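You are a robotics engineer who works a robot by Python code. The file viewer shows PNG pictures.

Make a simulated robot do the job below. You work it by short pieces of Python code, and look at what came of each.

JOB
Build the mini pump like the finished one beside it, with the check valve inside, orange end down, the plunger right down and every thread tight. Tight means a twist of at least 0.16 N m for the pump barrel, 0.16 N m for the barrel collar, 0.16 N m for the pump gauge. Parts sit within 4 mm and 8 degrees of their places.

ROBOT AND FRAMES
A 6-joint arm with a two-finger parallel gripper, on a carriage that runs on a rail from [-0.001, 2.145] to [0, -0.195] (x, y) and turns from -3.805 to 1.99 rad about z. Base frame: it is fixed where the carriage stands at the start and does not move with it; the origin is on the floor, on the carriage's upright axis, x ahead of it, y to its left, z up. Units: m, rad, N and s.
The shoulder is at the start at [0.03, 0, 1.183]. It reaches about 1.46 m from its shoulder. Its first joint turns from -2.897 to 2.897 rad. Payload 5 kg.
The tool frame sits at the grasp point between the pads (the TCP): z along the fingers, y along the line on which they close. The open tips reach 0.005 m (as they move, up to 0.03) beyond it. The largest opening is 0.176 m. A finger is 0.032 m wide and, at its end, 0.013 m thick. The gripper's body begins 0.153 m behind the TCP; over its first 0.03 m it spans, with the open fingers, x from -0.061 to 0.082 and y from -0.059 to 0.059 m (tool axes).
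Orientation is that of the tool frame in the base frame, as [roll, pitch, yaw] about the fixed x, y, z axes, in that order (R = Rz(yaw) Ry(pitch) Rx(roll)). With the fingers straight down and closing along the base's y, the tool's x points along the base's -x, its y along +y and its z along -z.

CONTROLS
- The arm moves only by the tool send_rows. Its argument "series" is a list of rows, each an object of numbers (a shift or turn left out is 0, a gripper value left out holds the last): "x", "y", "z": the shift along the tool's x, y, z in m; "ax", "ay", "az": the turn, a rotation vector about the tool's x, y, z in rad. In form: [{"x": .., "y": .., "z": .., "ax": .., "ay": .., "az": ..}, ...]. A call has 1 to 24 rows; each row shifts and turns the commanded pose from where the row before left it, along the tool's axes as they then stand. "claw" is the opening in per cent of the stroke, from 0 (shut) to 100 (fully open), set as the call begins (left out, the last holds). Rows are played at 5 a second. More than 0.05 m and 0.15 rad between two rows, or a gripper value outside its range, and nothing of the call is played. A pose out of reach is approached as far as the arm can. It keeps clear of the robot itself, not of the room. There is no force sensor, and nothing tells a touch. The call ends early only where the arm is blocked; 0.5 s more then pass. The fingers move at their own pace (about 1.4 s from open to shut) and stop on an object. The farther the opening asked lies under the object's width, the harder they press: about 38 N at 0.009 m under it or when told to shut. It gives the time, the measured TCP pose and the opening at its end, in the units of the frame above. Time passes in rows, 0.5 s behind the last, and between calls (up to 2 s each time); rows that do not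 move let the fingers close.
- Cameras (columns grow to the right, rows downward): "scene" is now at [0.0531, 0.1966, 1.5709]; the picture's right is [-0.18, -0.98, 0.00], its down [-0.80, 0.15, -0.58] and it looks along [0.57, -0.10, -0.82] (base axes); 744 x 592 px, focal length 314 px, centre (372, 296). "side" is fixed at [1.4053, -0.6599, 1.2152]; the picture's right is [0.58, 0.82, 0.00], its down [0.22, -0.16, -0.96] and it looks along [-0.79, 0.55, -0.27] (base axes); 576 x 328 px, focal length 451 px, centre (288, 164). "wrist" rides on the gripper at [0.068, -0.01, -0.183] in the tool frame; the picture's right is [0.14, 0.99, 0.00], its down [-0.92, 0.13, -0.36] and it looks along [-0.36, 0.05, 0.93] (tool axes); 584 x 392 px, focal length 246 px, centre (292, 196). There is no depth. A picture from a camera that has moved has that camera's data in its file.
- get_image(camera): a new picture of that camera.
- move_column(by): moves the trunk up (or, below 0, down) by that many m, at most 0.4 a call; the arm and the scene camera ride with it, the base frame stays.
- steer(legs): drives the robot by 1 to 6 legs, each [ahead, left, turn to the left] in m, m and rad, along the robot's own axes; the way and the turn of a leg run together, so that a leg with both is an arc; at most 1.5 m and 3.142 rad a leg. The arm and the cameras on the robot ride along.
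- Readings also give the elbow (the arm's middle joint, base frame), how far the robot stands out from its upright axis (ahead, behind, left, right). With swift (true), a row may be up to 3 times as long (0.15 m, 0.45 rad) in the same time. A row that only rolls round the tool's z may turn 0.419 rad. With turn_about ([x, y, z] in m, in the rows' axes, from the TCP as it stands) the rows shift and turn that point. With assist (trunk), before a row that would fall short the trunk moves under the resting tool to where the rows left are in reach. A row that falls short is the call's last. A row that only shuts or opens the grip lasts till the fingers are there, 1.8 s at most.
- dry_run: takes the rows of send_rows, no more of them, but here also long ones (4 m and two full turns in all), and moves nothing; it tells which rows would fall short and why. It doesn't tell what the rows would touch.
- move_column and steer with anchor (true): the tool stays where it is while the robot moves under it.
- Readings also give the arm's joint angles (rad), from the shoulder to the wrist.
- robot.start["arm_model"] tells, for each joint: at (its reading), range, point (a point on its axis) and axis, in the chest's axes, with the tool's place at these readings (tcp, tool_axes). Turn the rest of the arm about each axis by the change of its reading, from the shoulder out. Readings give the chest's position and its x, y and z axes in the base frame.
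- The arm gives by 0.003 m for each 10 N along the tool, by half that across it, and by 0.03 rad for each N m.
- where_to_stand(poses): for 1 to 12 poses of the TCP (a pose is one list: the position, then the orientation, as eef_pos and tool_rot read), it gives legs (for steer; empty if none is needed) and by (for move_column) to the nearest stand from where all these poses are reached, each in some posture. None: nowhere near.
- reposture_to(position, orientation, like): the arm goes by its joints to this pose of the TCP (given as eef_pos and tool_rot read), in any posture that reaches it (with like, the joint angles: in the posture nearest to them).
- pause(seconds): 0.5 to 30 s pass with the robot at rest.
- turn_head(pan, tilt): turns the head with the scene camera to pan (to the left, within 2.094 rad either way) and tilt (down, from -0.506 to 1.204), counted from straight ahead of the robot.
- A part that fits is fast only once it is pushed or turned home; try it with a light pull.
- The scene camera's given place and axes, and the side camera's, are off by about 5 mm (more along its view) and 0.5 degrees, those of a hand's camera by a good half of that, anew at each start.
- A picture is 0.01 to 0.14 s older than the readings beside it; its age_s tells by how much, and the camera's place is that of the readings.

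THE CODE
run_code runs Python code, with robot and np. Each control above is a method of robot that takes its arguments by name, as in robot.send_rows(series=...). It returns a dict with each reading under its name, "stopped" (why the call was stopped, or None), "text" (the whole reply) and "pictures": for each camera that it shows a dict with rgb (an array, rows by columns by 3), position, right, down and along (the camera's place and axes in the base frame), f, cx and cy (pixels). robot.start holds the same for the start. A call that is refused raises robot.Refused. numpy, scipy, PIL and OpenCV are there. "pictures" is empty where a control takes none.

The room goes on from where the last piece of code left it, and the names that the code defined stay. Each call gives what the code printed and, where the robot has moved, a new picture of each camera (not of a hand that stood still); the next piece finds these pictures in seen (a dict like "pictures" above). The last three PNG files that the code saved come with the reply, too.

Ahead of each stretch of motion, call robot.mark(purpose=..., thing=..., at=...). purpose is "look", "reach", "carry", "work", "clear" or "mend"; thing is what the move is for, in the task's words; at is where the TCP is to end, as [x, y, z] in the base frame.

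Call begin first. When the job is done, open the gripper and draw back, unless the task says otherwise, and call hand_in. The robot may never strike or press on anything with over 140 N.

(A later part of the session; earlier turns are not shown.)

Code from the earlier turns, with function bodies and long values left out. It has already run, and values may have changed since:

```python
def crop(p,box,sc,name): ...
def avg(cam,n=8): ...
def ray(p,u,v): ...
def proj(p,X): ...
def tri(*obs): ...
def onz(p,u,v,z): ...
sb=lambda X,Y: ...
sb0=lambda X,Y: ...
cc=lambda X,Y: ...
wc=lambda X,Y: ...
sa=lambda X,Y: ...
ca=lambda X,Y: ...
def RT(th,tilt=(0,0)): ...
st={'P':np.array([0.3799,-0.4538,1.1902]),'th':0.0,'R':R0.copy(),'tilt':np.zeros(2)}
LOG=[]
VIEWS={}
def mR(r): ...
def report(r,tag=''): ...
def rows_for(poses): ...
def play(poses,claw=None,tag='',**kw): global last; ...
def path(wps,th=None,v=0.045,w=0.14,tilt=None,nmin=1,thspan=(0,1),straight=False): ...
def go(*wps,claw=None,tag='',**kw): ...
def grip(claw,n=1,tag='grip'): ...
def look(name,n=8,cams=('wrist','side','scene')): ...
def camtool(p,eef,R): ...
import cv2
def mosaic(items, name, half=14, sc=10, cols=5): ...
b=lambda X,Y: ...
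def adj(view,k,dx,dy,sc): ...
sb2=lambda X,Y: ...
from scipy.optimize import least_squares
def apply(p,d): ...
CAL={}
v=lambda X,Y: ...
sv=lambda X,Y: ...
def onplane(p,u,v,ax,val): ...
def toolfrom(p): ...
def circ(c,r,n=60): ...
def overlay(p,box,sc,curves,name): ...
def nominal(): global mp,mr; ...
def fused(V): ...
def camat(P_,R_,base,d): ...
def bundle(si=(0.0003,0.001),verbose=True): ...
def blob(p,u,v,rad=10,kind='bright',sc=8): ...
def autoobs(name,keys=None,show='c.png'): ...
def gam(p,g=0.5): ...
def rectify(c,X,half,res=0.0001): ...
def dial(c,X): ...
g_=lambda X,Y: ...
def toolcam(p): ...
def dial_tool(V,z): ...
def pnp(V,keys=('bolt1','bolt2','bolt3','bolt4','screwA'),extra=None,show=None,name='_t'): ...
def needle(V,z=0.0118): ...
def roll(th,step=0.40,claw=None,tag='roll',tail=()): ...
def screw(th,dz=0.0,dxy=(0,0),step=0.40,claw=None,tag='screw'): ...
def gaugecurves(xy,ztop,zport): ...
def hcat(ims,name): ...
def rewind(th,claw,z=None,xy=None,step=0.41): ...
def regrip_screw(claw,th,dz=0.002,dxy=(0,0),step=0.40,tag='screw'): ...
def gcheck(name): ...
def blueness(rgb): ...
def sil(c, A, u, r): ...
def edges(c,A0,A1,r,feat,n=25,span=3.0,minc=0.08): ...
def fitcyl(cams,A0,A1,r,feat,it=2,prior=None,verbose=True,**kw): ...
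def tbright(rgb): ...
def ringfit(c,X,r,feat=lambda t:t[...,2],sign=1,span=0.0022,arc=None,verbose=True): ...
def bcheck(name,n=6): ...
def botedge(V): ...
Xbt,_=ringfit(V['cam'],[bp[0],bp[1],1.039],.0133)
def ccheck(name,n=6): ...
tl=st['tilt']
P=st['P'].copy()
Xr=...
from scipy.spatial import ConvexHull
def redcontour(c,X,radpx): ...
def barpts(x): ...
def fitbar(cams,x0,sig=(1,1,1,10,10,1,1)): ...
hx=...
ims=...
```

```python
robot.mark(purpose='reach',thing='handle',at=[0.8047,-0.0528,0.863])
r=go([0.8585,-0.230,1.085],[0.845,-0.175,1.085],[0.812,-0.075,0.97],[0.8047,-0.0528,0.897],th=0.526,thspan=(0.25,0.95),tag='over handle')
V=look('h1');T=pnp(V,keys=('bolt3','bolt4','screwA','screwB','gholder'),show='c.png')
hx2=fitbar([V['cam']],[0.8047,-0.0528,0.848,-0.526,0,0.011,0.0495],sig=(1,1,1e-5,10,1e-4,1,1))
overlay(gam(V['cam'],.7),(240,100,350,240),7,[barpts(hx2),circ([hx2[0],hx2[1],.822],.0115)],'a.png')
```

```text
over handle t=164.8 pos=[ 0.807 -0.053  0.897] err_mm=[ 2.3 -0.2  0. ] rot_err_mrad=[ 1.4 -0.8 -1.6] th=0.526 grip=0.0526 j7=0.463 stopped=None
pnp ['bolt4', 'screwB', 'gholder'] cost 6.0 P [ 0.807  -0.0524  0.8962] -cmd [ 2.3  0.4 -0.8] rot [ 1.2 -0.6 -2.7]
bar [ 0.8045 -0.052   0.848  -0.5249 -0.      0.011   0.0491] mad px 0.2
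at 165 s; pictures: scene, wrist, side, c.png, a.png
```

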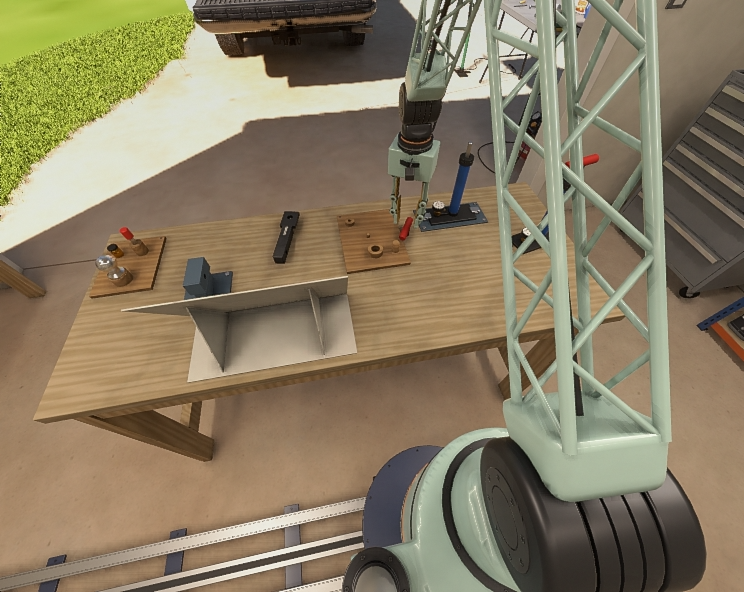

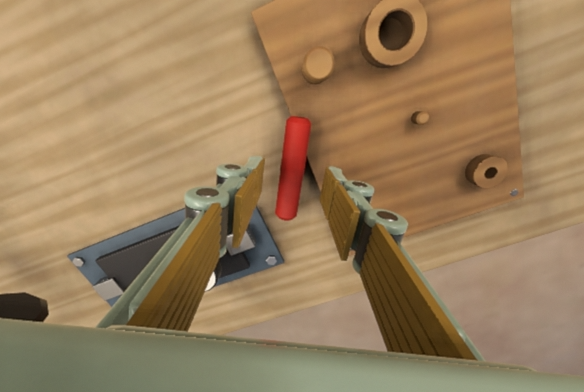

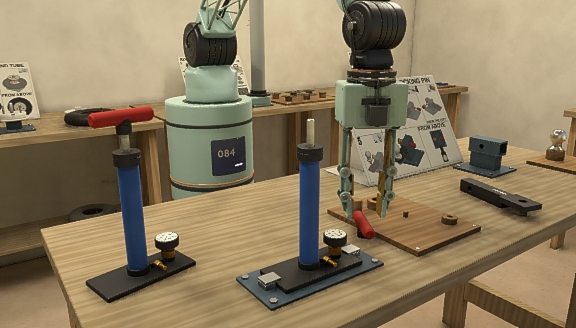

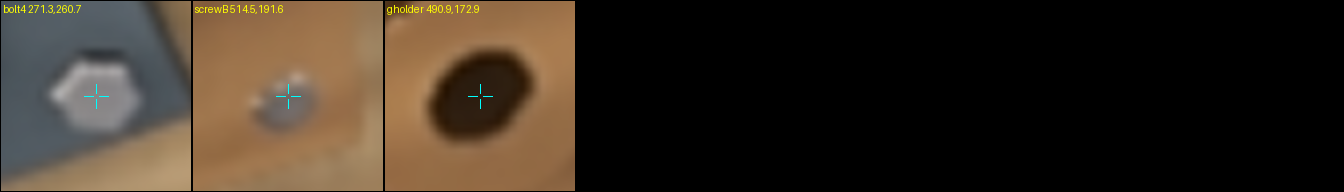

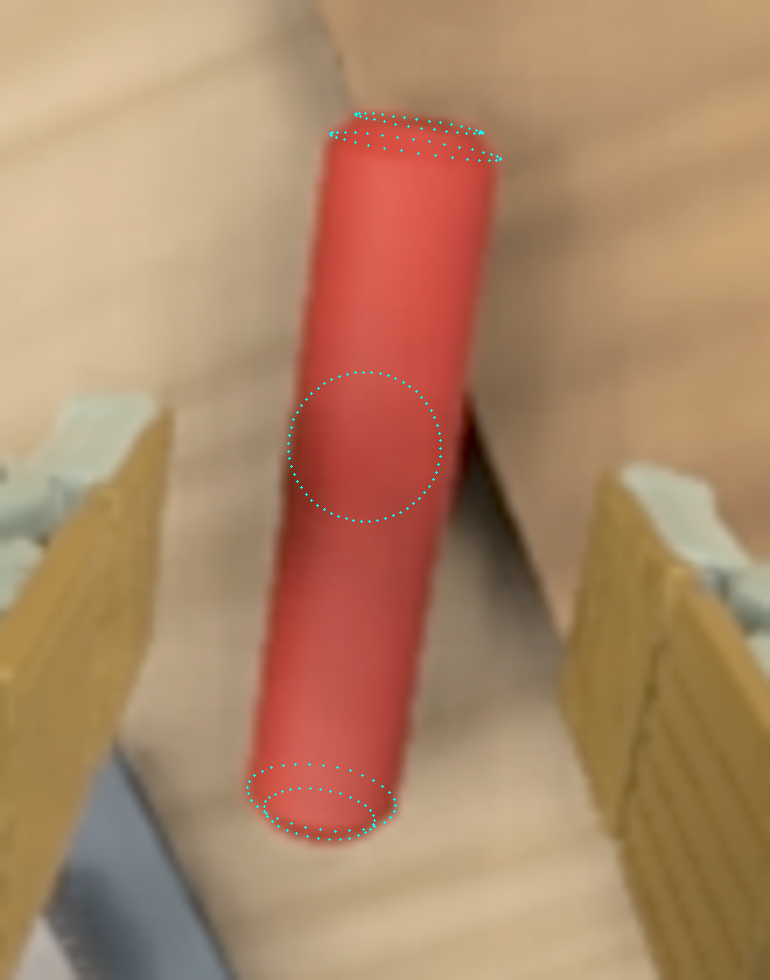

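```python
r=go([0.8031,-0.0526,0.882],[0.8031,-0.0526,0.8638],v=0.012,claw=20,tag='down')
V=look('h2',n=6);T=pnp(V,keys=('bolt4','gholder'))
zh=T[0][2]-0.848;tc=toolcam(V['wrist'])
ht=fitbar([tc],[0,0,zh,0,0,0.011,0.0495],sig=(1,1,1e-5,10,1e-4,1,1))
crop(gam(V['side'],.8),(335,190,395,250),14,'a.png')
```

```text
down t=166.0 pos=[ 0.8051 -0.0522  0.866 ] err_mm=[2.  0.4 2.2] rot_err_mrad=[ 0.5  2.  -1.6] th=0.526 grip=0.0347 j7=0.463 stopped=None
pnp ['bolt4', 'gholder'] cost 1.6 P [ 0.8045 -0.0526  0.8641] -cmd [ 1.4 -0.   0.3] rot [ 0.6  1.5 -2.2]
bar [ 0.0005  0.0005  0.0161 -0.0045 -0.      0.0111  0.0491] mad px 0.29
at 166 s; pictures: scene, wrist, side, a.png
```

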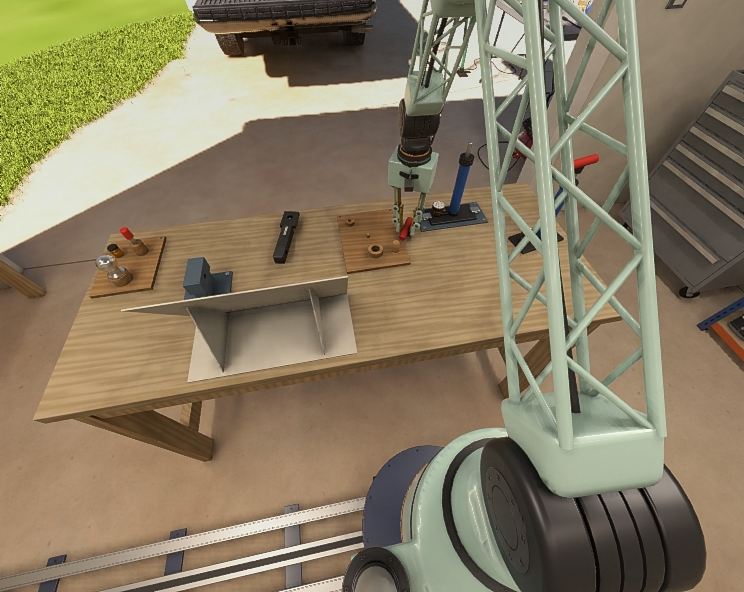

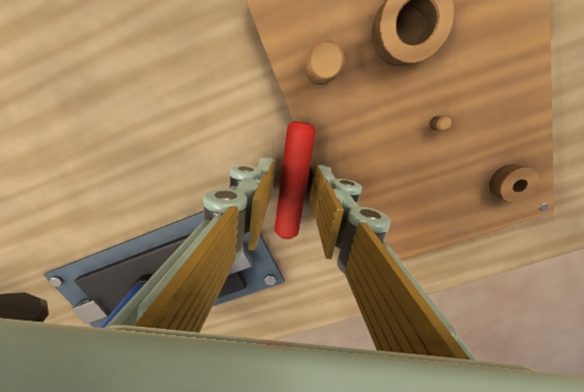

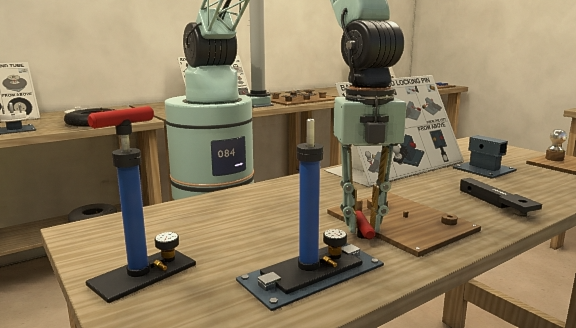

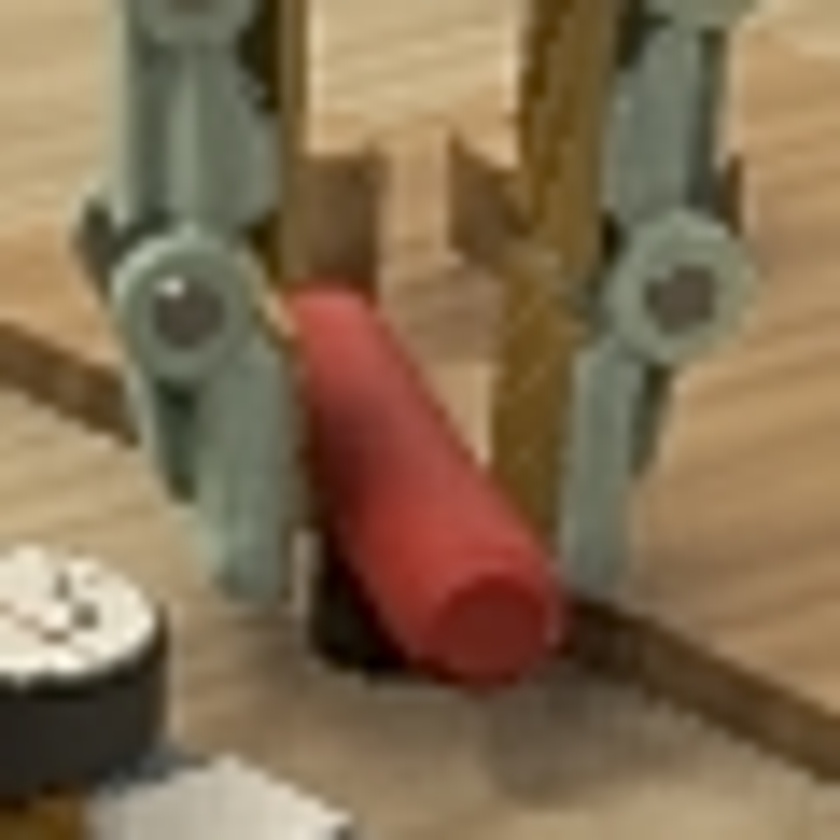

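```python
r=grip(6,tag='close')
if 0.019<last['grip_width']<0.026:
    robot.mark(purpose='carry',thing='handle',at=[0.8597,-0.234,1.118])
    r=go([0.8035,-0.054,0.91],[0.82,-0.11,1.11],[0.853,-0.218,1.165],[0.8594,-0.2346,1.137],th=np.pi/2,thspan=(0.12,0.88),tag='over rod')
    V=look('h3',n=8);T=pnp(V,show='c.png');tc=toolcam(V['wrist'])
    ht=fitbar([tc],[0,0,zh,0,0,0.011,0.0491],sig=(1,1,1e-5,10,1e-4,1,1))
    hub=T[0]+T[1]@np.array([ht[0],ht[1],zh+0.026]);print('hub',hub,'rod',Xr)
    Sc=apply(V['side'],CAL['side'])
    overlay(gam(Sc,.8),(275,75,350,150),13,[circ(Xr,.006,20),circ(hub,.011,40)],'a.png')
    overlay(gam(V['cam'],.7),(240,105,350,250),7,[circ(Xr,.006,20),circ([Xbt[0],Xbt[1],1.0475],.0207,50)],'b.png')
```

```text
close t=166.7 pos=[ 0.8059 -0.0541  0.8637] err_mm=[ 2.8 -1.5 -0.1] rot_err_mrad=[ 0.5  2.  -1.6] th=0.526 grip=0.0236 j7=0.463 stopped=None
over rod t=169.6 pos=[ 0.8626 -0.2334  1.1368] err_mm=[ 3.2  1.2 -0.2] rot_err_mrad=[ 4.   4.6 -2.8] th=1.571 grip=0.0236 j7=1.299 stopped=None
pnp ['bolt3', 'bolt4', 'screwA'] cost 1.1 P [ 0.8621 -0.2329  1.1368] -cmd [ 2.7  1.7 -0.2] rot [ 4.2  4.  -2.7]
bar [ 0.0006 -0.0001  0.0161 -0.0095 -0.      0.011   0.05  ] mad px 0.21
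hub [ 0.8619 -0.2321  1.0947] rod [ 0.8597 -0.234   1.0895]
at 170 s; pictures: scene, wrist, side, c.png, a.png, b.png
```

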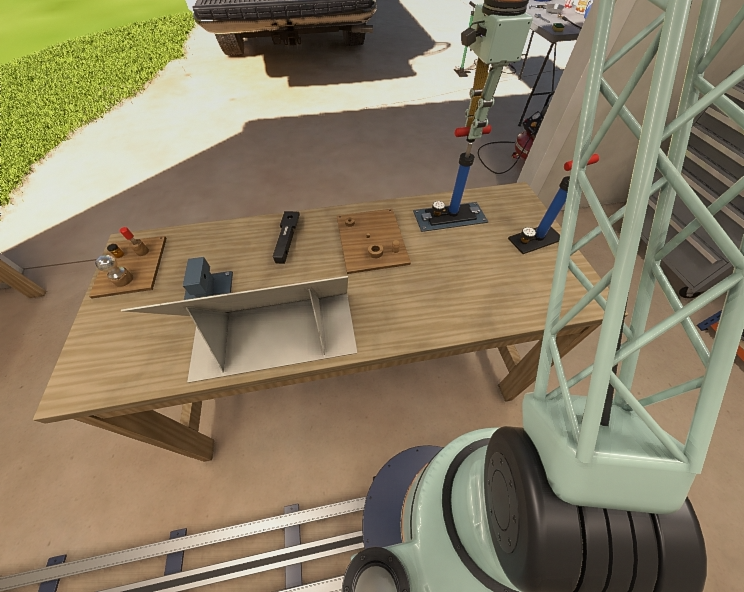

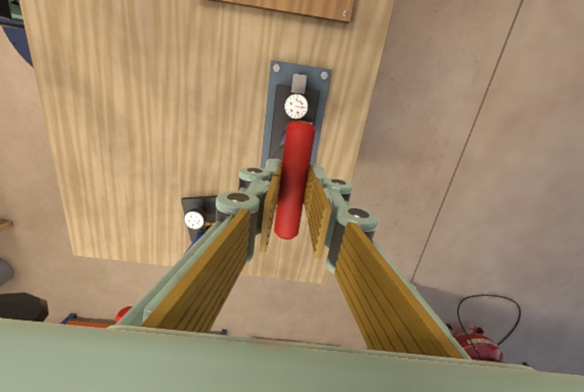

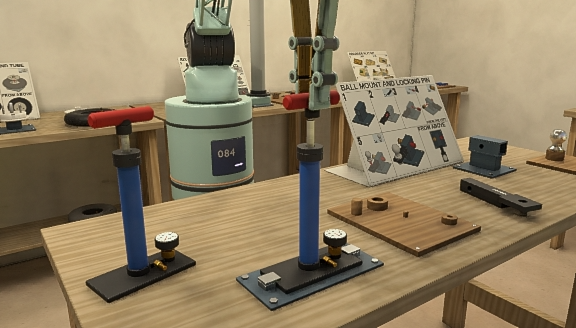

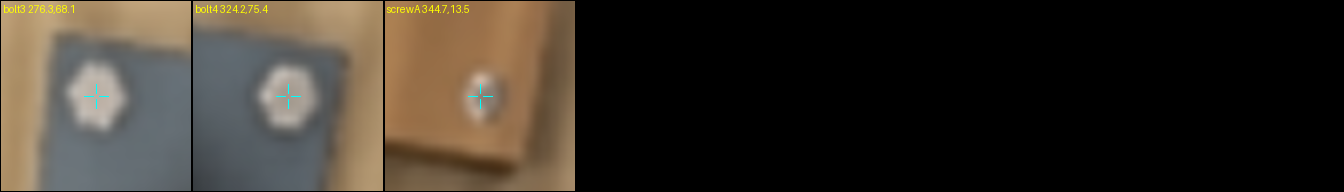

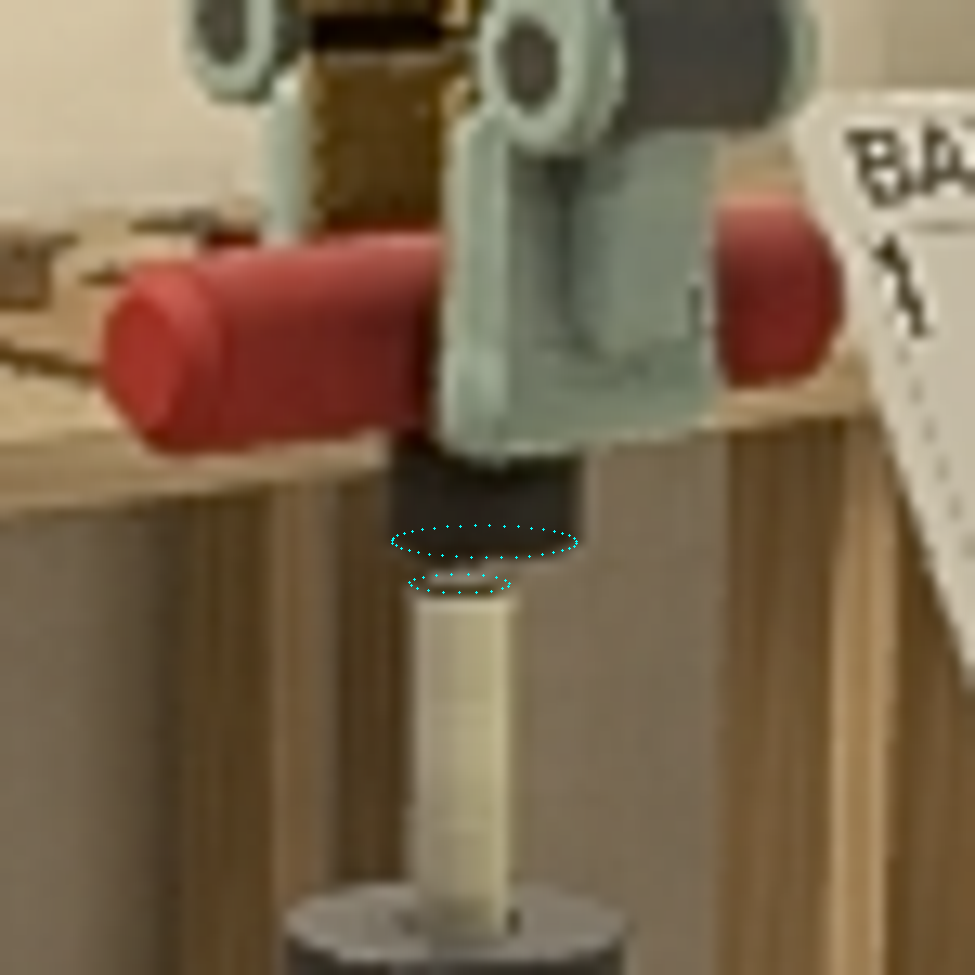

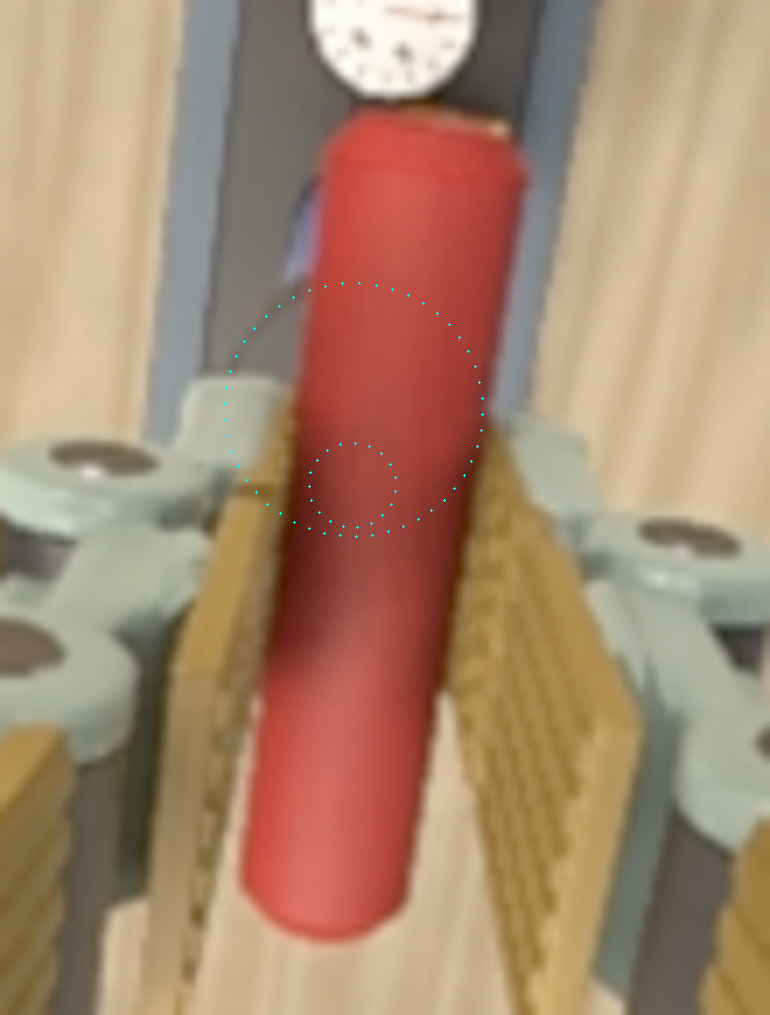

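```python
def hcheck(name,n=6):
    V=look(name,n=n,cams=('wrist','side'));T=pnp(V);tc=toolcam(V['wrist'])
    ht=fitbar([tc],[0,0,zh,0,0,0.011,0.0495],sig=(1,1,1e-5,10,1e-4,1,1))
    hub=T[0]+T[1]@np.array([ht[0],ht[1],zh+0.026]);print('hub',hub,'rod',Xr)
    Sc=apply(V['side'],CAL['side'])
    overlay(gam(Sc,.8),(275,80,350,155),12,[circ([Xr[0],Xr[1],1.076],.011,30),circ(hub,.011,40)],'a.png');return V
r=go([0.8573,-0.2364,1.1345],v=0.003,tag='align')
V=hcheck('h4')
```

```text
align t=170.4 pos=[ 0.8595 -0.2344  1.1335] err_mm=[ 2.2  2.  -1. ] rot_err_mrad=[ 4.   2.6 -2.8] th=1.571 grip=0.0236 j7=1.295 stopped=None
pnp ['bolt3', 'bolt4', 'screwA'] cost 0.5 P [ 0.8589 -0.2348  1.1338] -cmd [ 1.6  1.6 -0.7] rot [ 3.6  3.5 -2.4]
bar [ 0.0005 -0.      0.0161 -0.0084 -0.      0.0111  0.0498] mad px 0.23
hub [ 0.8587 -0.2341  1.0917] rod [ 0.8597 -0.234   1.0895]
at 170 s; pictures: scene, wrist, side, a.png
```

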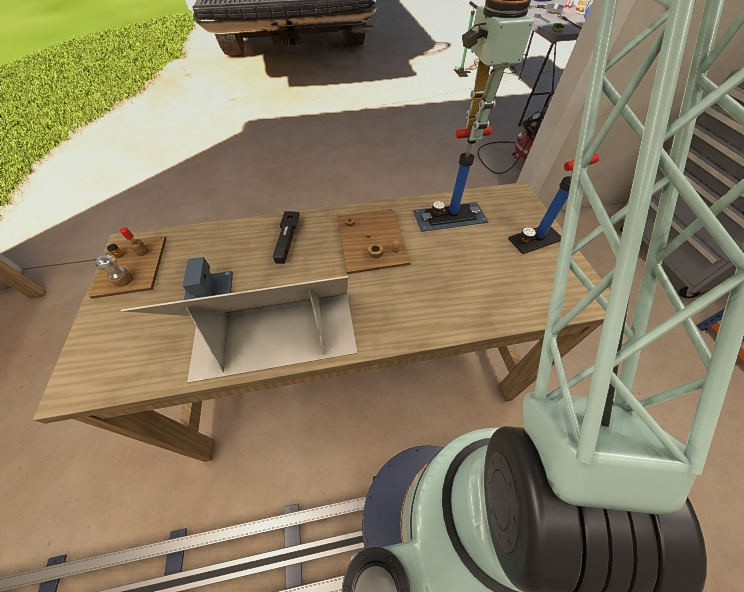

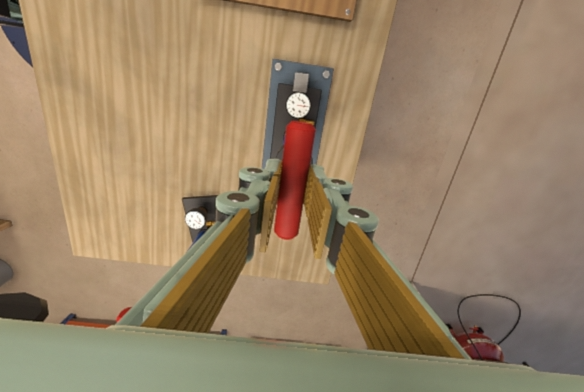

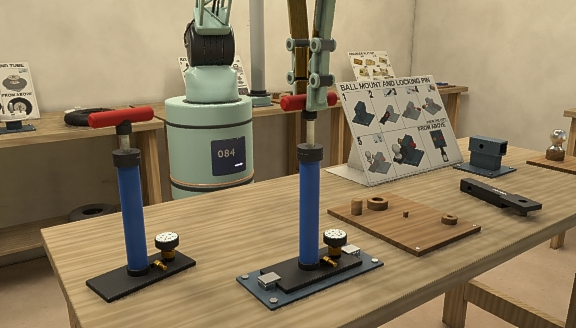

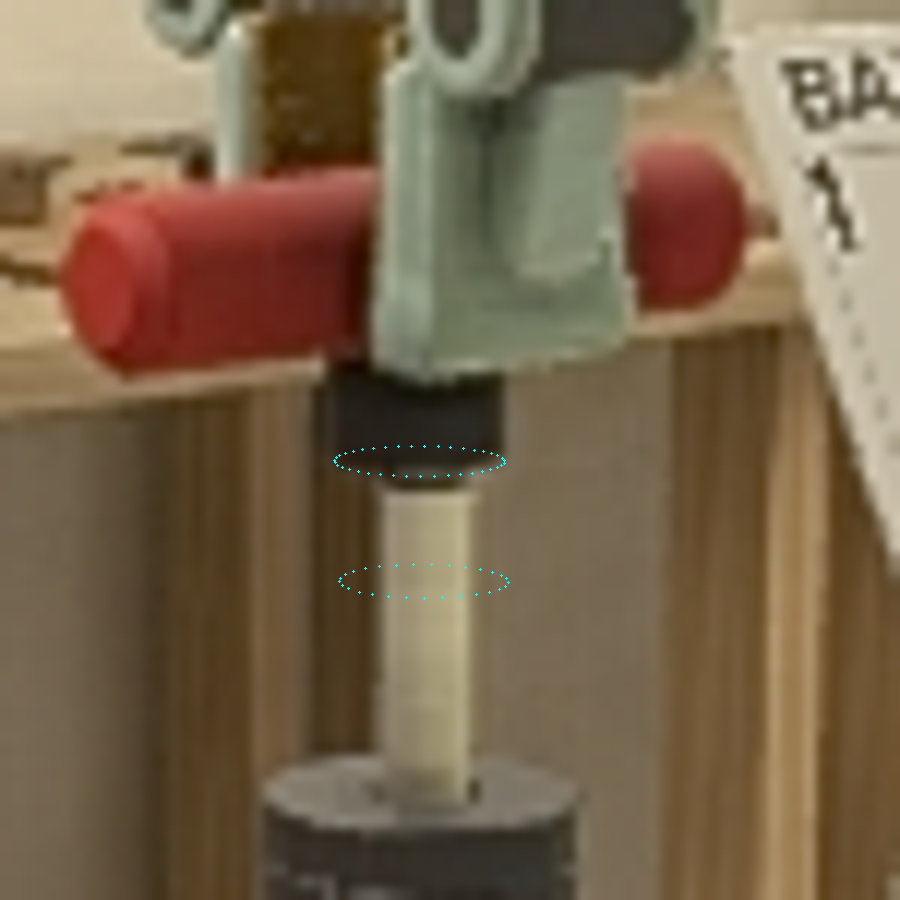

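```python
r=go([0.8583,-0.2358,1.1325],[0.8583,-0.2358,1.1255],v=0.003,tag='enter')
V=hcheck('h5')
```

```text
enter t=171.5 pos=[ 0.8596 -0.2339  1.1252] err_mm=[ 1.3  1.9 -0.3] rot_err_mrad=[ 4.   2.6 -2.8] th=1.571 grip=0.0236 j7=1.295 stopped=None
pnp ['bolt3', 'bolt4', 'screwA'] cost 1.0 P [ 0.8598 -0.2348  1.1257] -cmd [1.5 1.  0.2] rot [ 2.8  3.5 -2.7]
bar [ 0.0004 -0.      0.0161 -0.0092 -0.      0.0111  0.0497] mad px 0.24
hub [ 0.8597 -0.2342  1.0835] rod [ 0.8597 -0.234   1.0895]
at 172 s; pictures: scene, wrist, side, a.png
```

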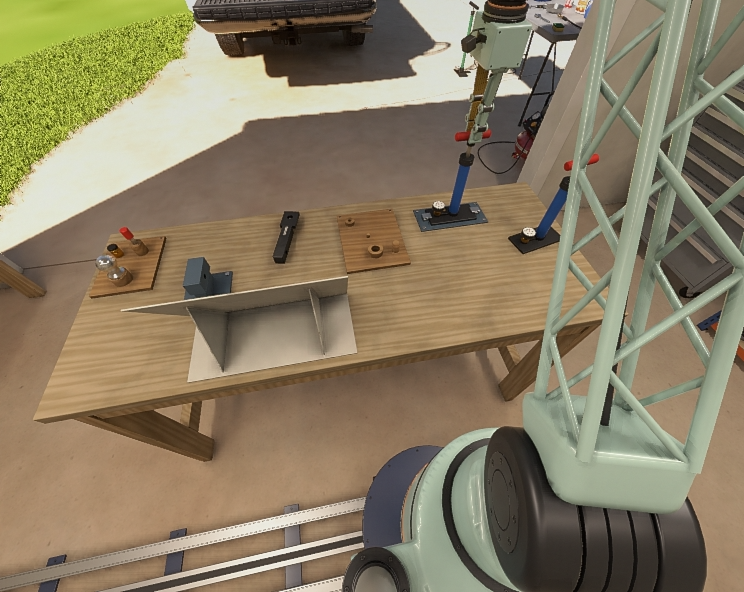

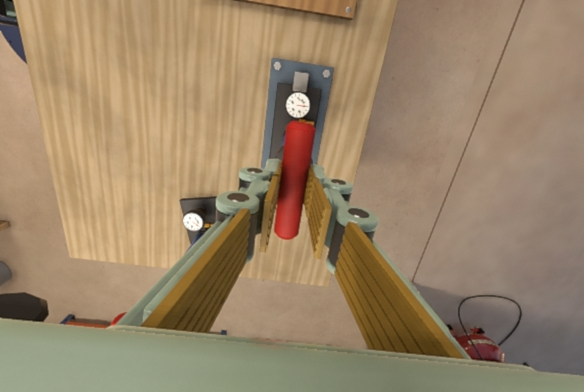

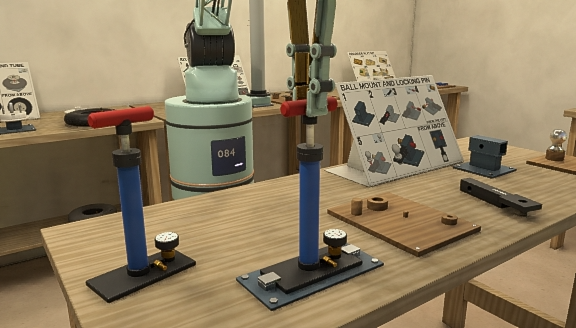

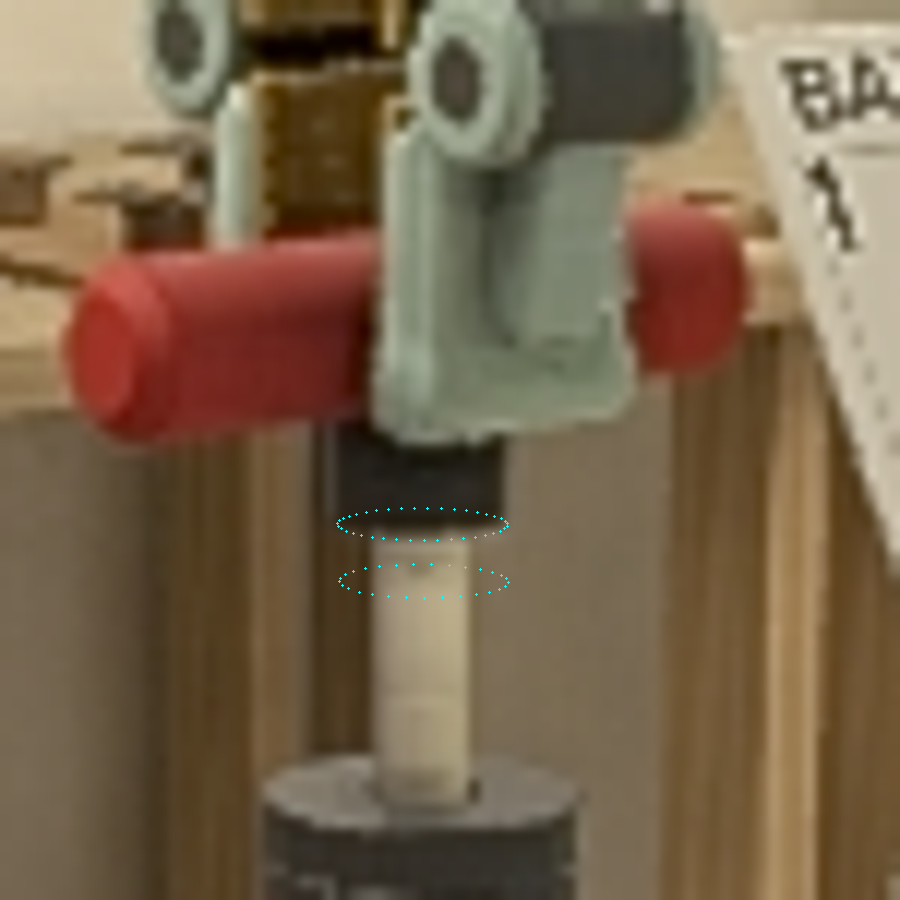

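```python
robot.mark(purpose='work',thing='handle',at=[0.8597,-0.2345,1.118])
r=go([0.8585,-0.2357,1.1135],v=0.003,tag='press')
V=hcheck('h6')
```

```text
press t=172.8 pos=[ 0.8588 -0.2354  1.1161] err_mm=[0.3 0.3 2.6] rot_err_mrad=[ 5.  -0.6 -2.8] th=1.571 grip=0.0236 j7=1.292 stopped=None
pnp ['bolt3', 'bolt4', 'screwA'] cost 1.8 P [ 0.8587 -0.2347  1.1169] -cmd [0.2 1.  3.4] rot [ 5.4 -0.5 -2.6]
bar [ 0.0005 -0.      0.0161 -0.009  -0.      0.0111  0.0498] mad px 0.25
hub [ 0.8587 -0.234   1.0748] rod [ 0.8597 -0.234   1.0895]
at 173 s; pictures: scene, wrist, side, a.png
```

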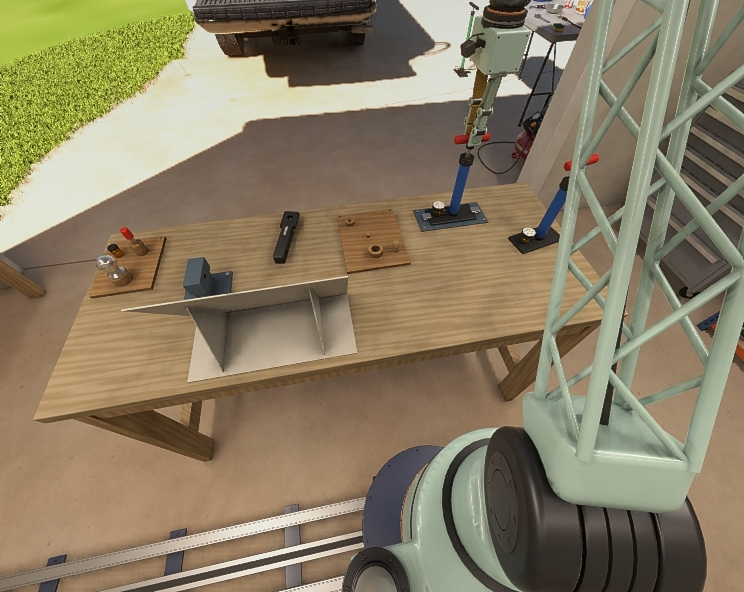

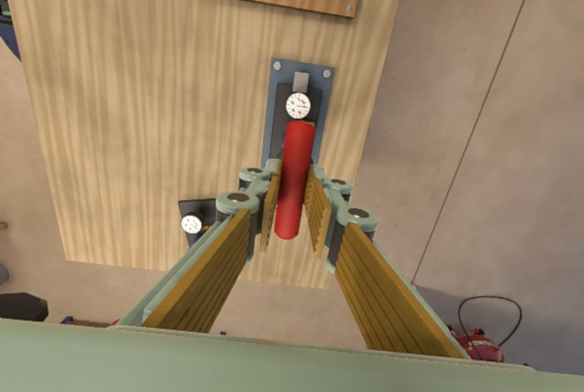

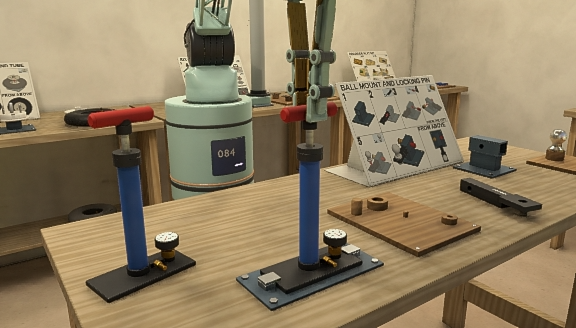

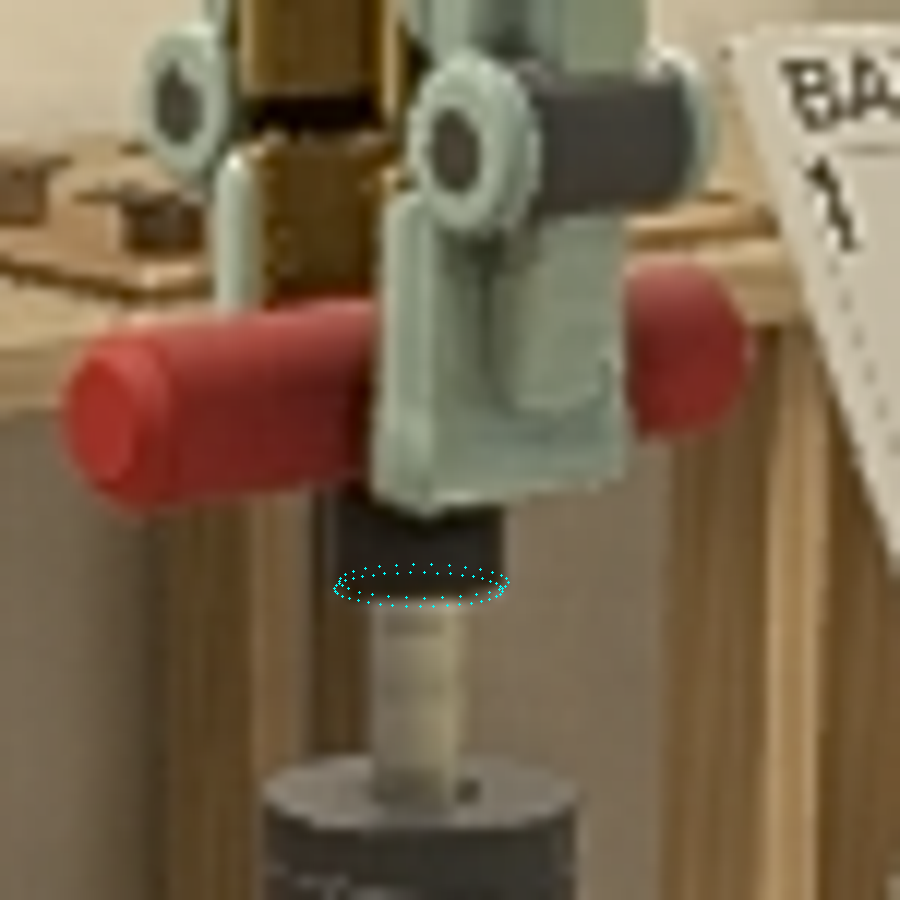

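```python
r=go([0.8588,-0.2353,1.1075],v=0.003,tag='press2')
V=hcheck('h7')
for k in('h6','h7'):print(np.round(VIEWS[k]['side']['rgb'].astype(float)[124:150,308:312].mean((1,2))).astype(int))
```

```text
press2 t=173.8 pos=[ 0.8593 -0.2353  1.1157] err_mm=[0.5 0.  8.2] rot_err_mrad=[ 3.   0.6 -2.8] th=1.571 grip=0.0236 j7=1.293 stopped=None
pnp ['bolt3', 'bolt4'] cost 0.9 P [ 0.859  -0.2343  1.1165] -cmd [0.2 1.  9. ] rot [ 3.5  0.6 -2.8]
bar [ 0.0004 -0.      0.0161 -0.009  -0.      0.0111  0.0497] mad px 0.24
hub [ 0.8589 -0.2337  1.0744] rod [ 0.8597 -0.234   1.0895]
[ 11  19  20  21  18  28 105  90  84 105 101  98  92  88  93  98  95  93  91  87  68  59  58  62  67  36]
[ 12  19  19  21  18  24  94  93  87 109 108 101 101  98 105 100  98  97  96  94  74  64  64  61  68  37]
at 174 s; pictures: scene, wrist, side, a.png
```

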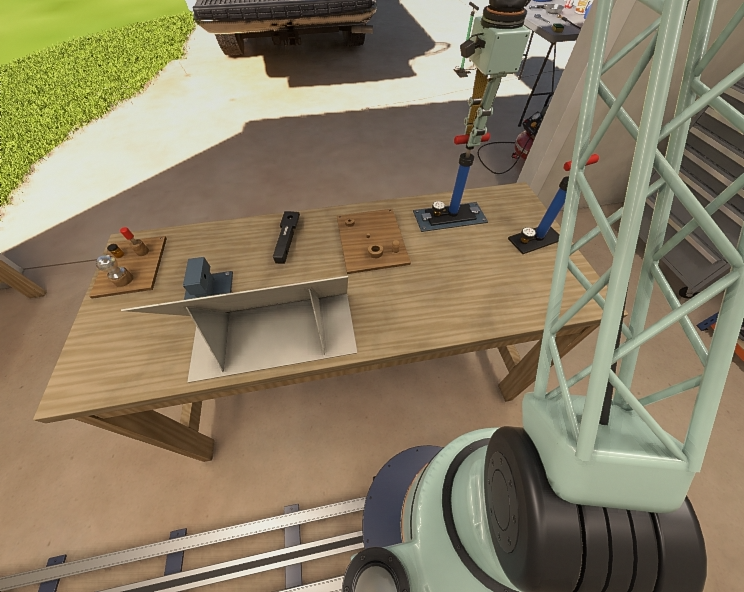

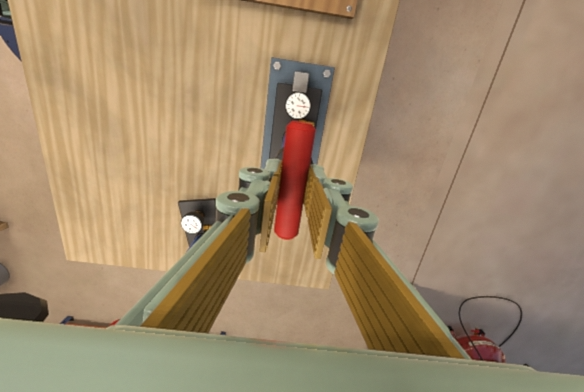

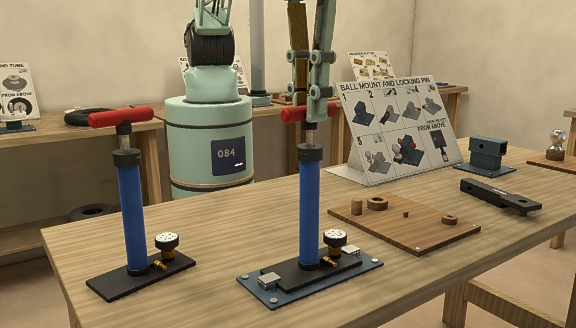

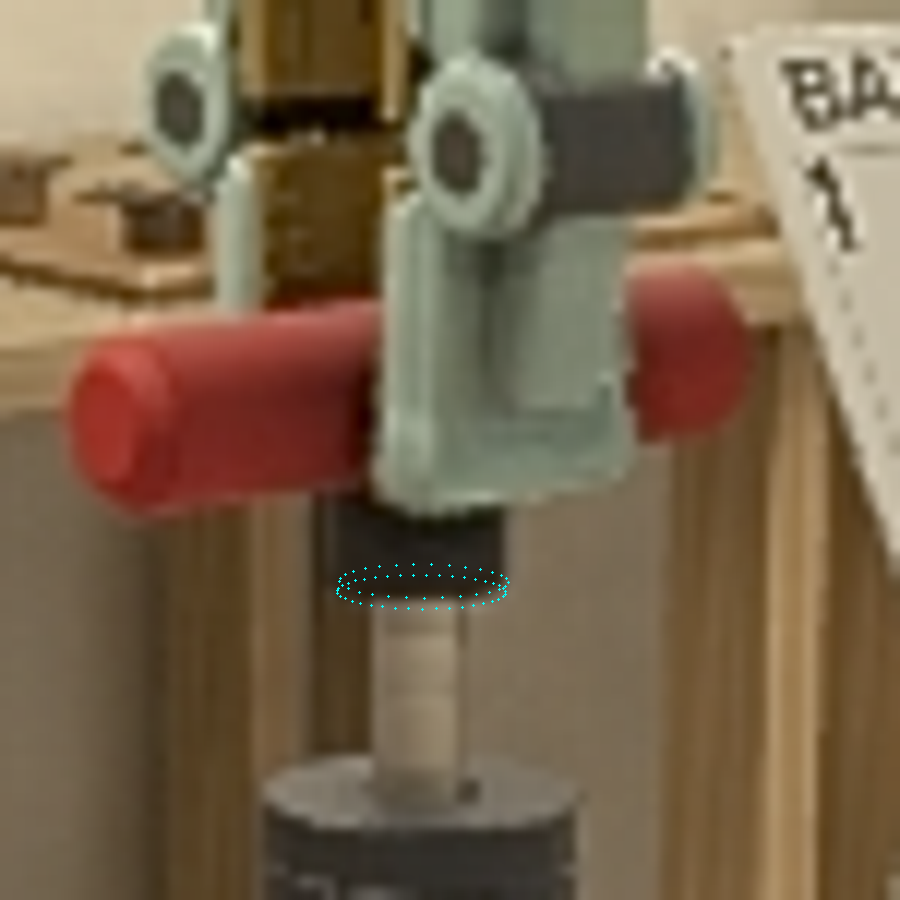

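```python
robot.mark(purpose='work',thing='handle',at=[0.859,-0.235,1.137])
r=go([0.8590,-0.2350,1.1375],v=0.008,tag='pull')
V=hcheck('h8')
```

```text
pull t=175.3 pos=[ 0.8597 -0.2343  1.1369] err_mm=[ 0.7  0.7 -0.6] rot_err_mrad=[ 1.  -2.6 -1.8] th=1.571 grip=0.0236 j7=1.295 stopped=None
pnp ['bolt3', 'bolt4', 'screwA'] cost 0.4 P [ 0.8591 -0.2339  1.1373] -cmd [ 0.1  1.1 -0.2] rot [ 2.1 -2.2 -1.7]
bar [ 0.0004 -0.      0.0161 -0.0092 -0.      0.0111  0.0498] mad px 0.24
hub [ 0.8592 -0.2334  1.0951] rod [ 0.8597 -0.234   1.0895]
at 175 s; pictures: scene, wrist, side, a.png
```

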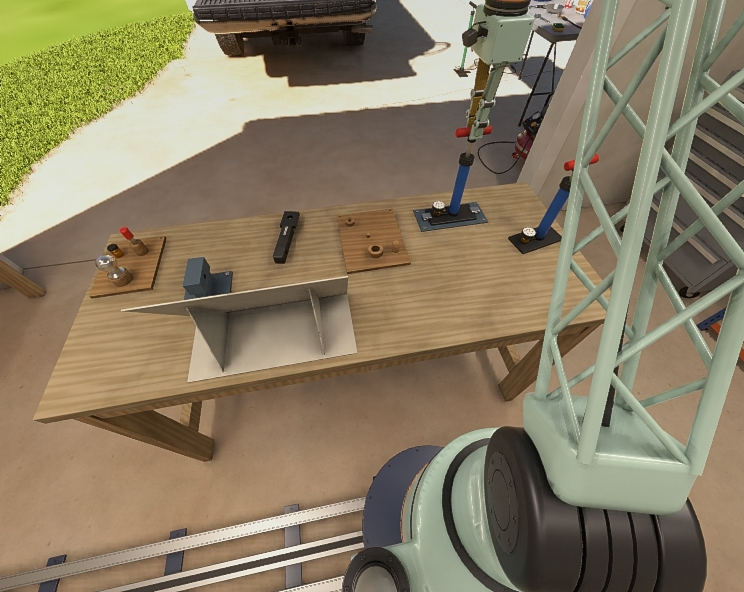

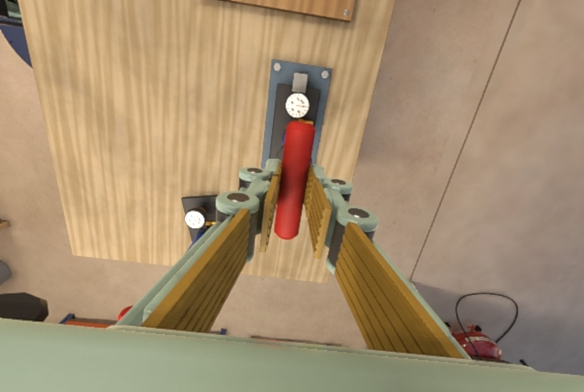

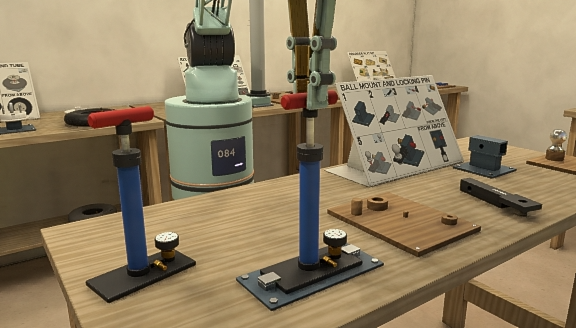

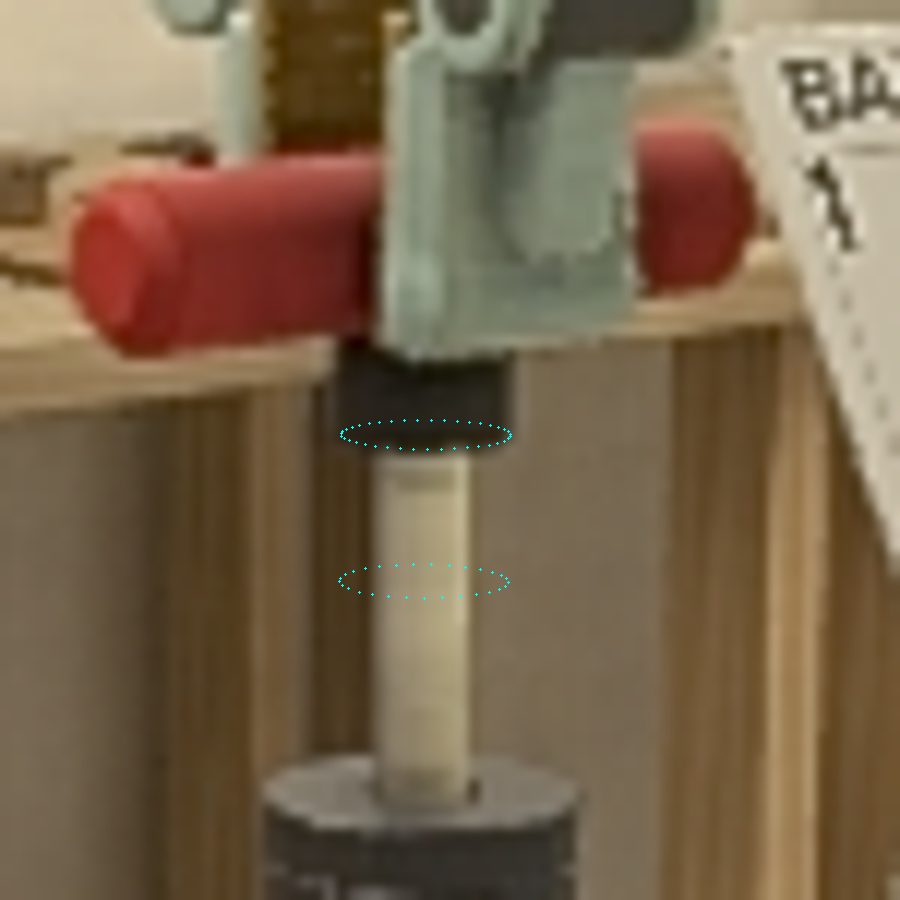

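```python
robot.mark(purpose='work',thing='plunger',at=[0.859,-0.235,1.116])
ps=[(np.array([0.8592,-0.2351,z]),st['th'],st['tilt']) for z in (1.133,1.126,1.120,1.116,1.1135)]
r=play(ps,tag='down')
V=hcheck('h9',n=4)
robot.mark(purpose='clear',thing='handle',at=[0.80,-0.235,1.26])
poses=[(st['P'].copy(),st['th'],st['tilt'])]+path([[0.859,-0.235,1.165],[0.80,-0.235,1.26]],v=0.04)
r=play(poses,claw=45,tag='clear')
V=look('end',n=8);T=pnp(V)
Sc=apply(V['side'],CAL['side']);Cc=apply(V['scene'],CAL['scene'])
ours=fitbar([Sc,Cc],[0.8596,-0.2342,1.101,np.pi/2,0,0.011,0.0495])
fin=fitbar([Sc,Cc],[0.701,-0.475,1.097,1.78,0,0.011,0.0495])
crop(gam(V['side'],.85),(70,90,400,320),4.3,'a.png')
crop(V['wrist'],(170,60,420,260),5,'b.png')
```

```text
down t=176.5 pos=[ 0.8596 -0.2353  1.1191] err_mm=[ 0.4 -0.2  5.6] rot_err_mrad=[ 3.  -4.6 -1.8] th=1.571 grip=0.0236 j7=1.292 stopped=None
pnp ['bolt3', 'bolt4'] cost 1.1 P [ 0.8588 -0.235   1.1184] -cmd [-0.4  0.1  4.9] rot [ 3.9 -3.5 -1.7]
bar [ 0.0004 -0.0001  0.0161 -0.0093 -0.      0.0111  0.0497] mad px 0.25
hub [ 0.8589 -0.2344  1.0763] rod [ 0.8597 -0.234   1.0895]
clear t=179.0 pos=[ 0.8007 -0.234   1.2594] err_mm=[ 0.7  1.  -0.6] rot_err_mrad=[-0.  -4.6 -0.8] th=1.571 grip=0.0787 j7=1.276 stopped=None
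pnp ['bolt1', 'screwA'] cost 2.4 P [ 0.8009 -0.2339  1.2598] -cmd [ 0.9  1.1 -0.2] rot [ 0.4 -5.8 -2.2]
bar [ 0.8627 -0.236   1.1018  1.5783  0.0017  0.0103  0.0497] mad px 0.14
bar [ 0.7013 -0.4755  1.0969  1.7859 -0.0058  0.0106  0.0493] mad px 0.22
at 179 s; pictures: scene, wrist, side, a.png, b.png
```

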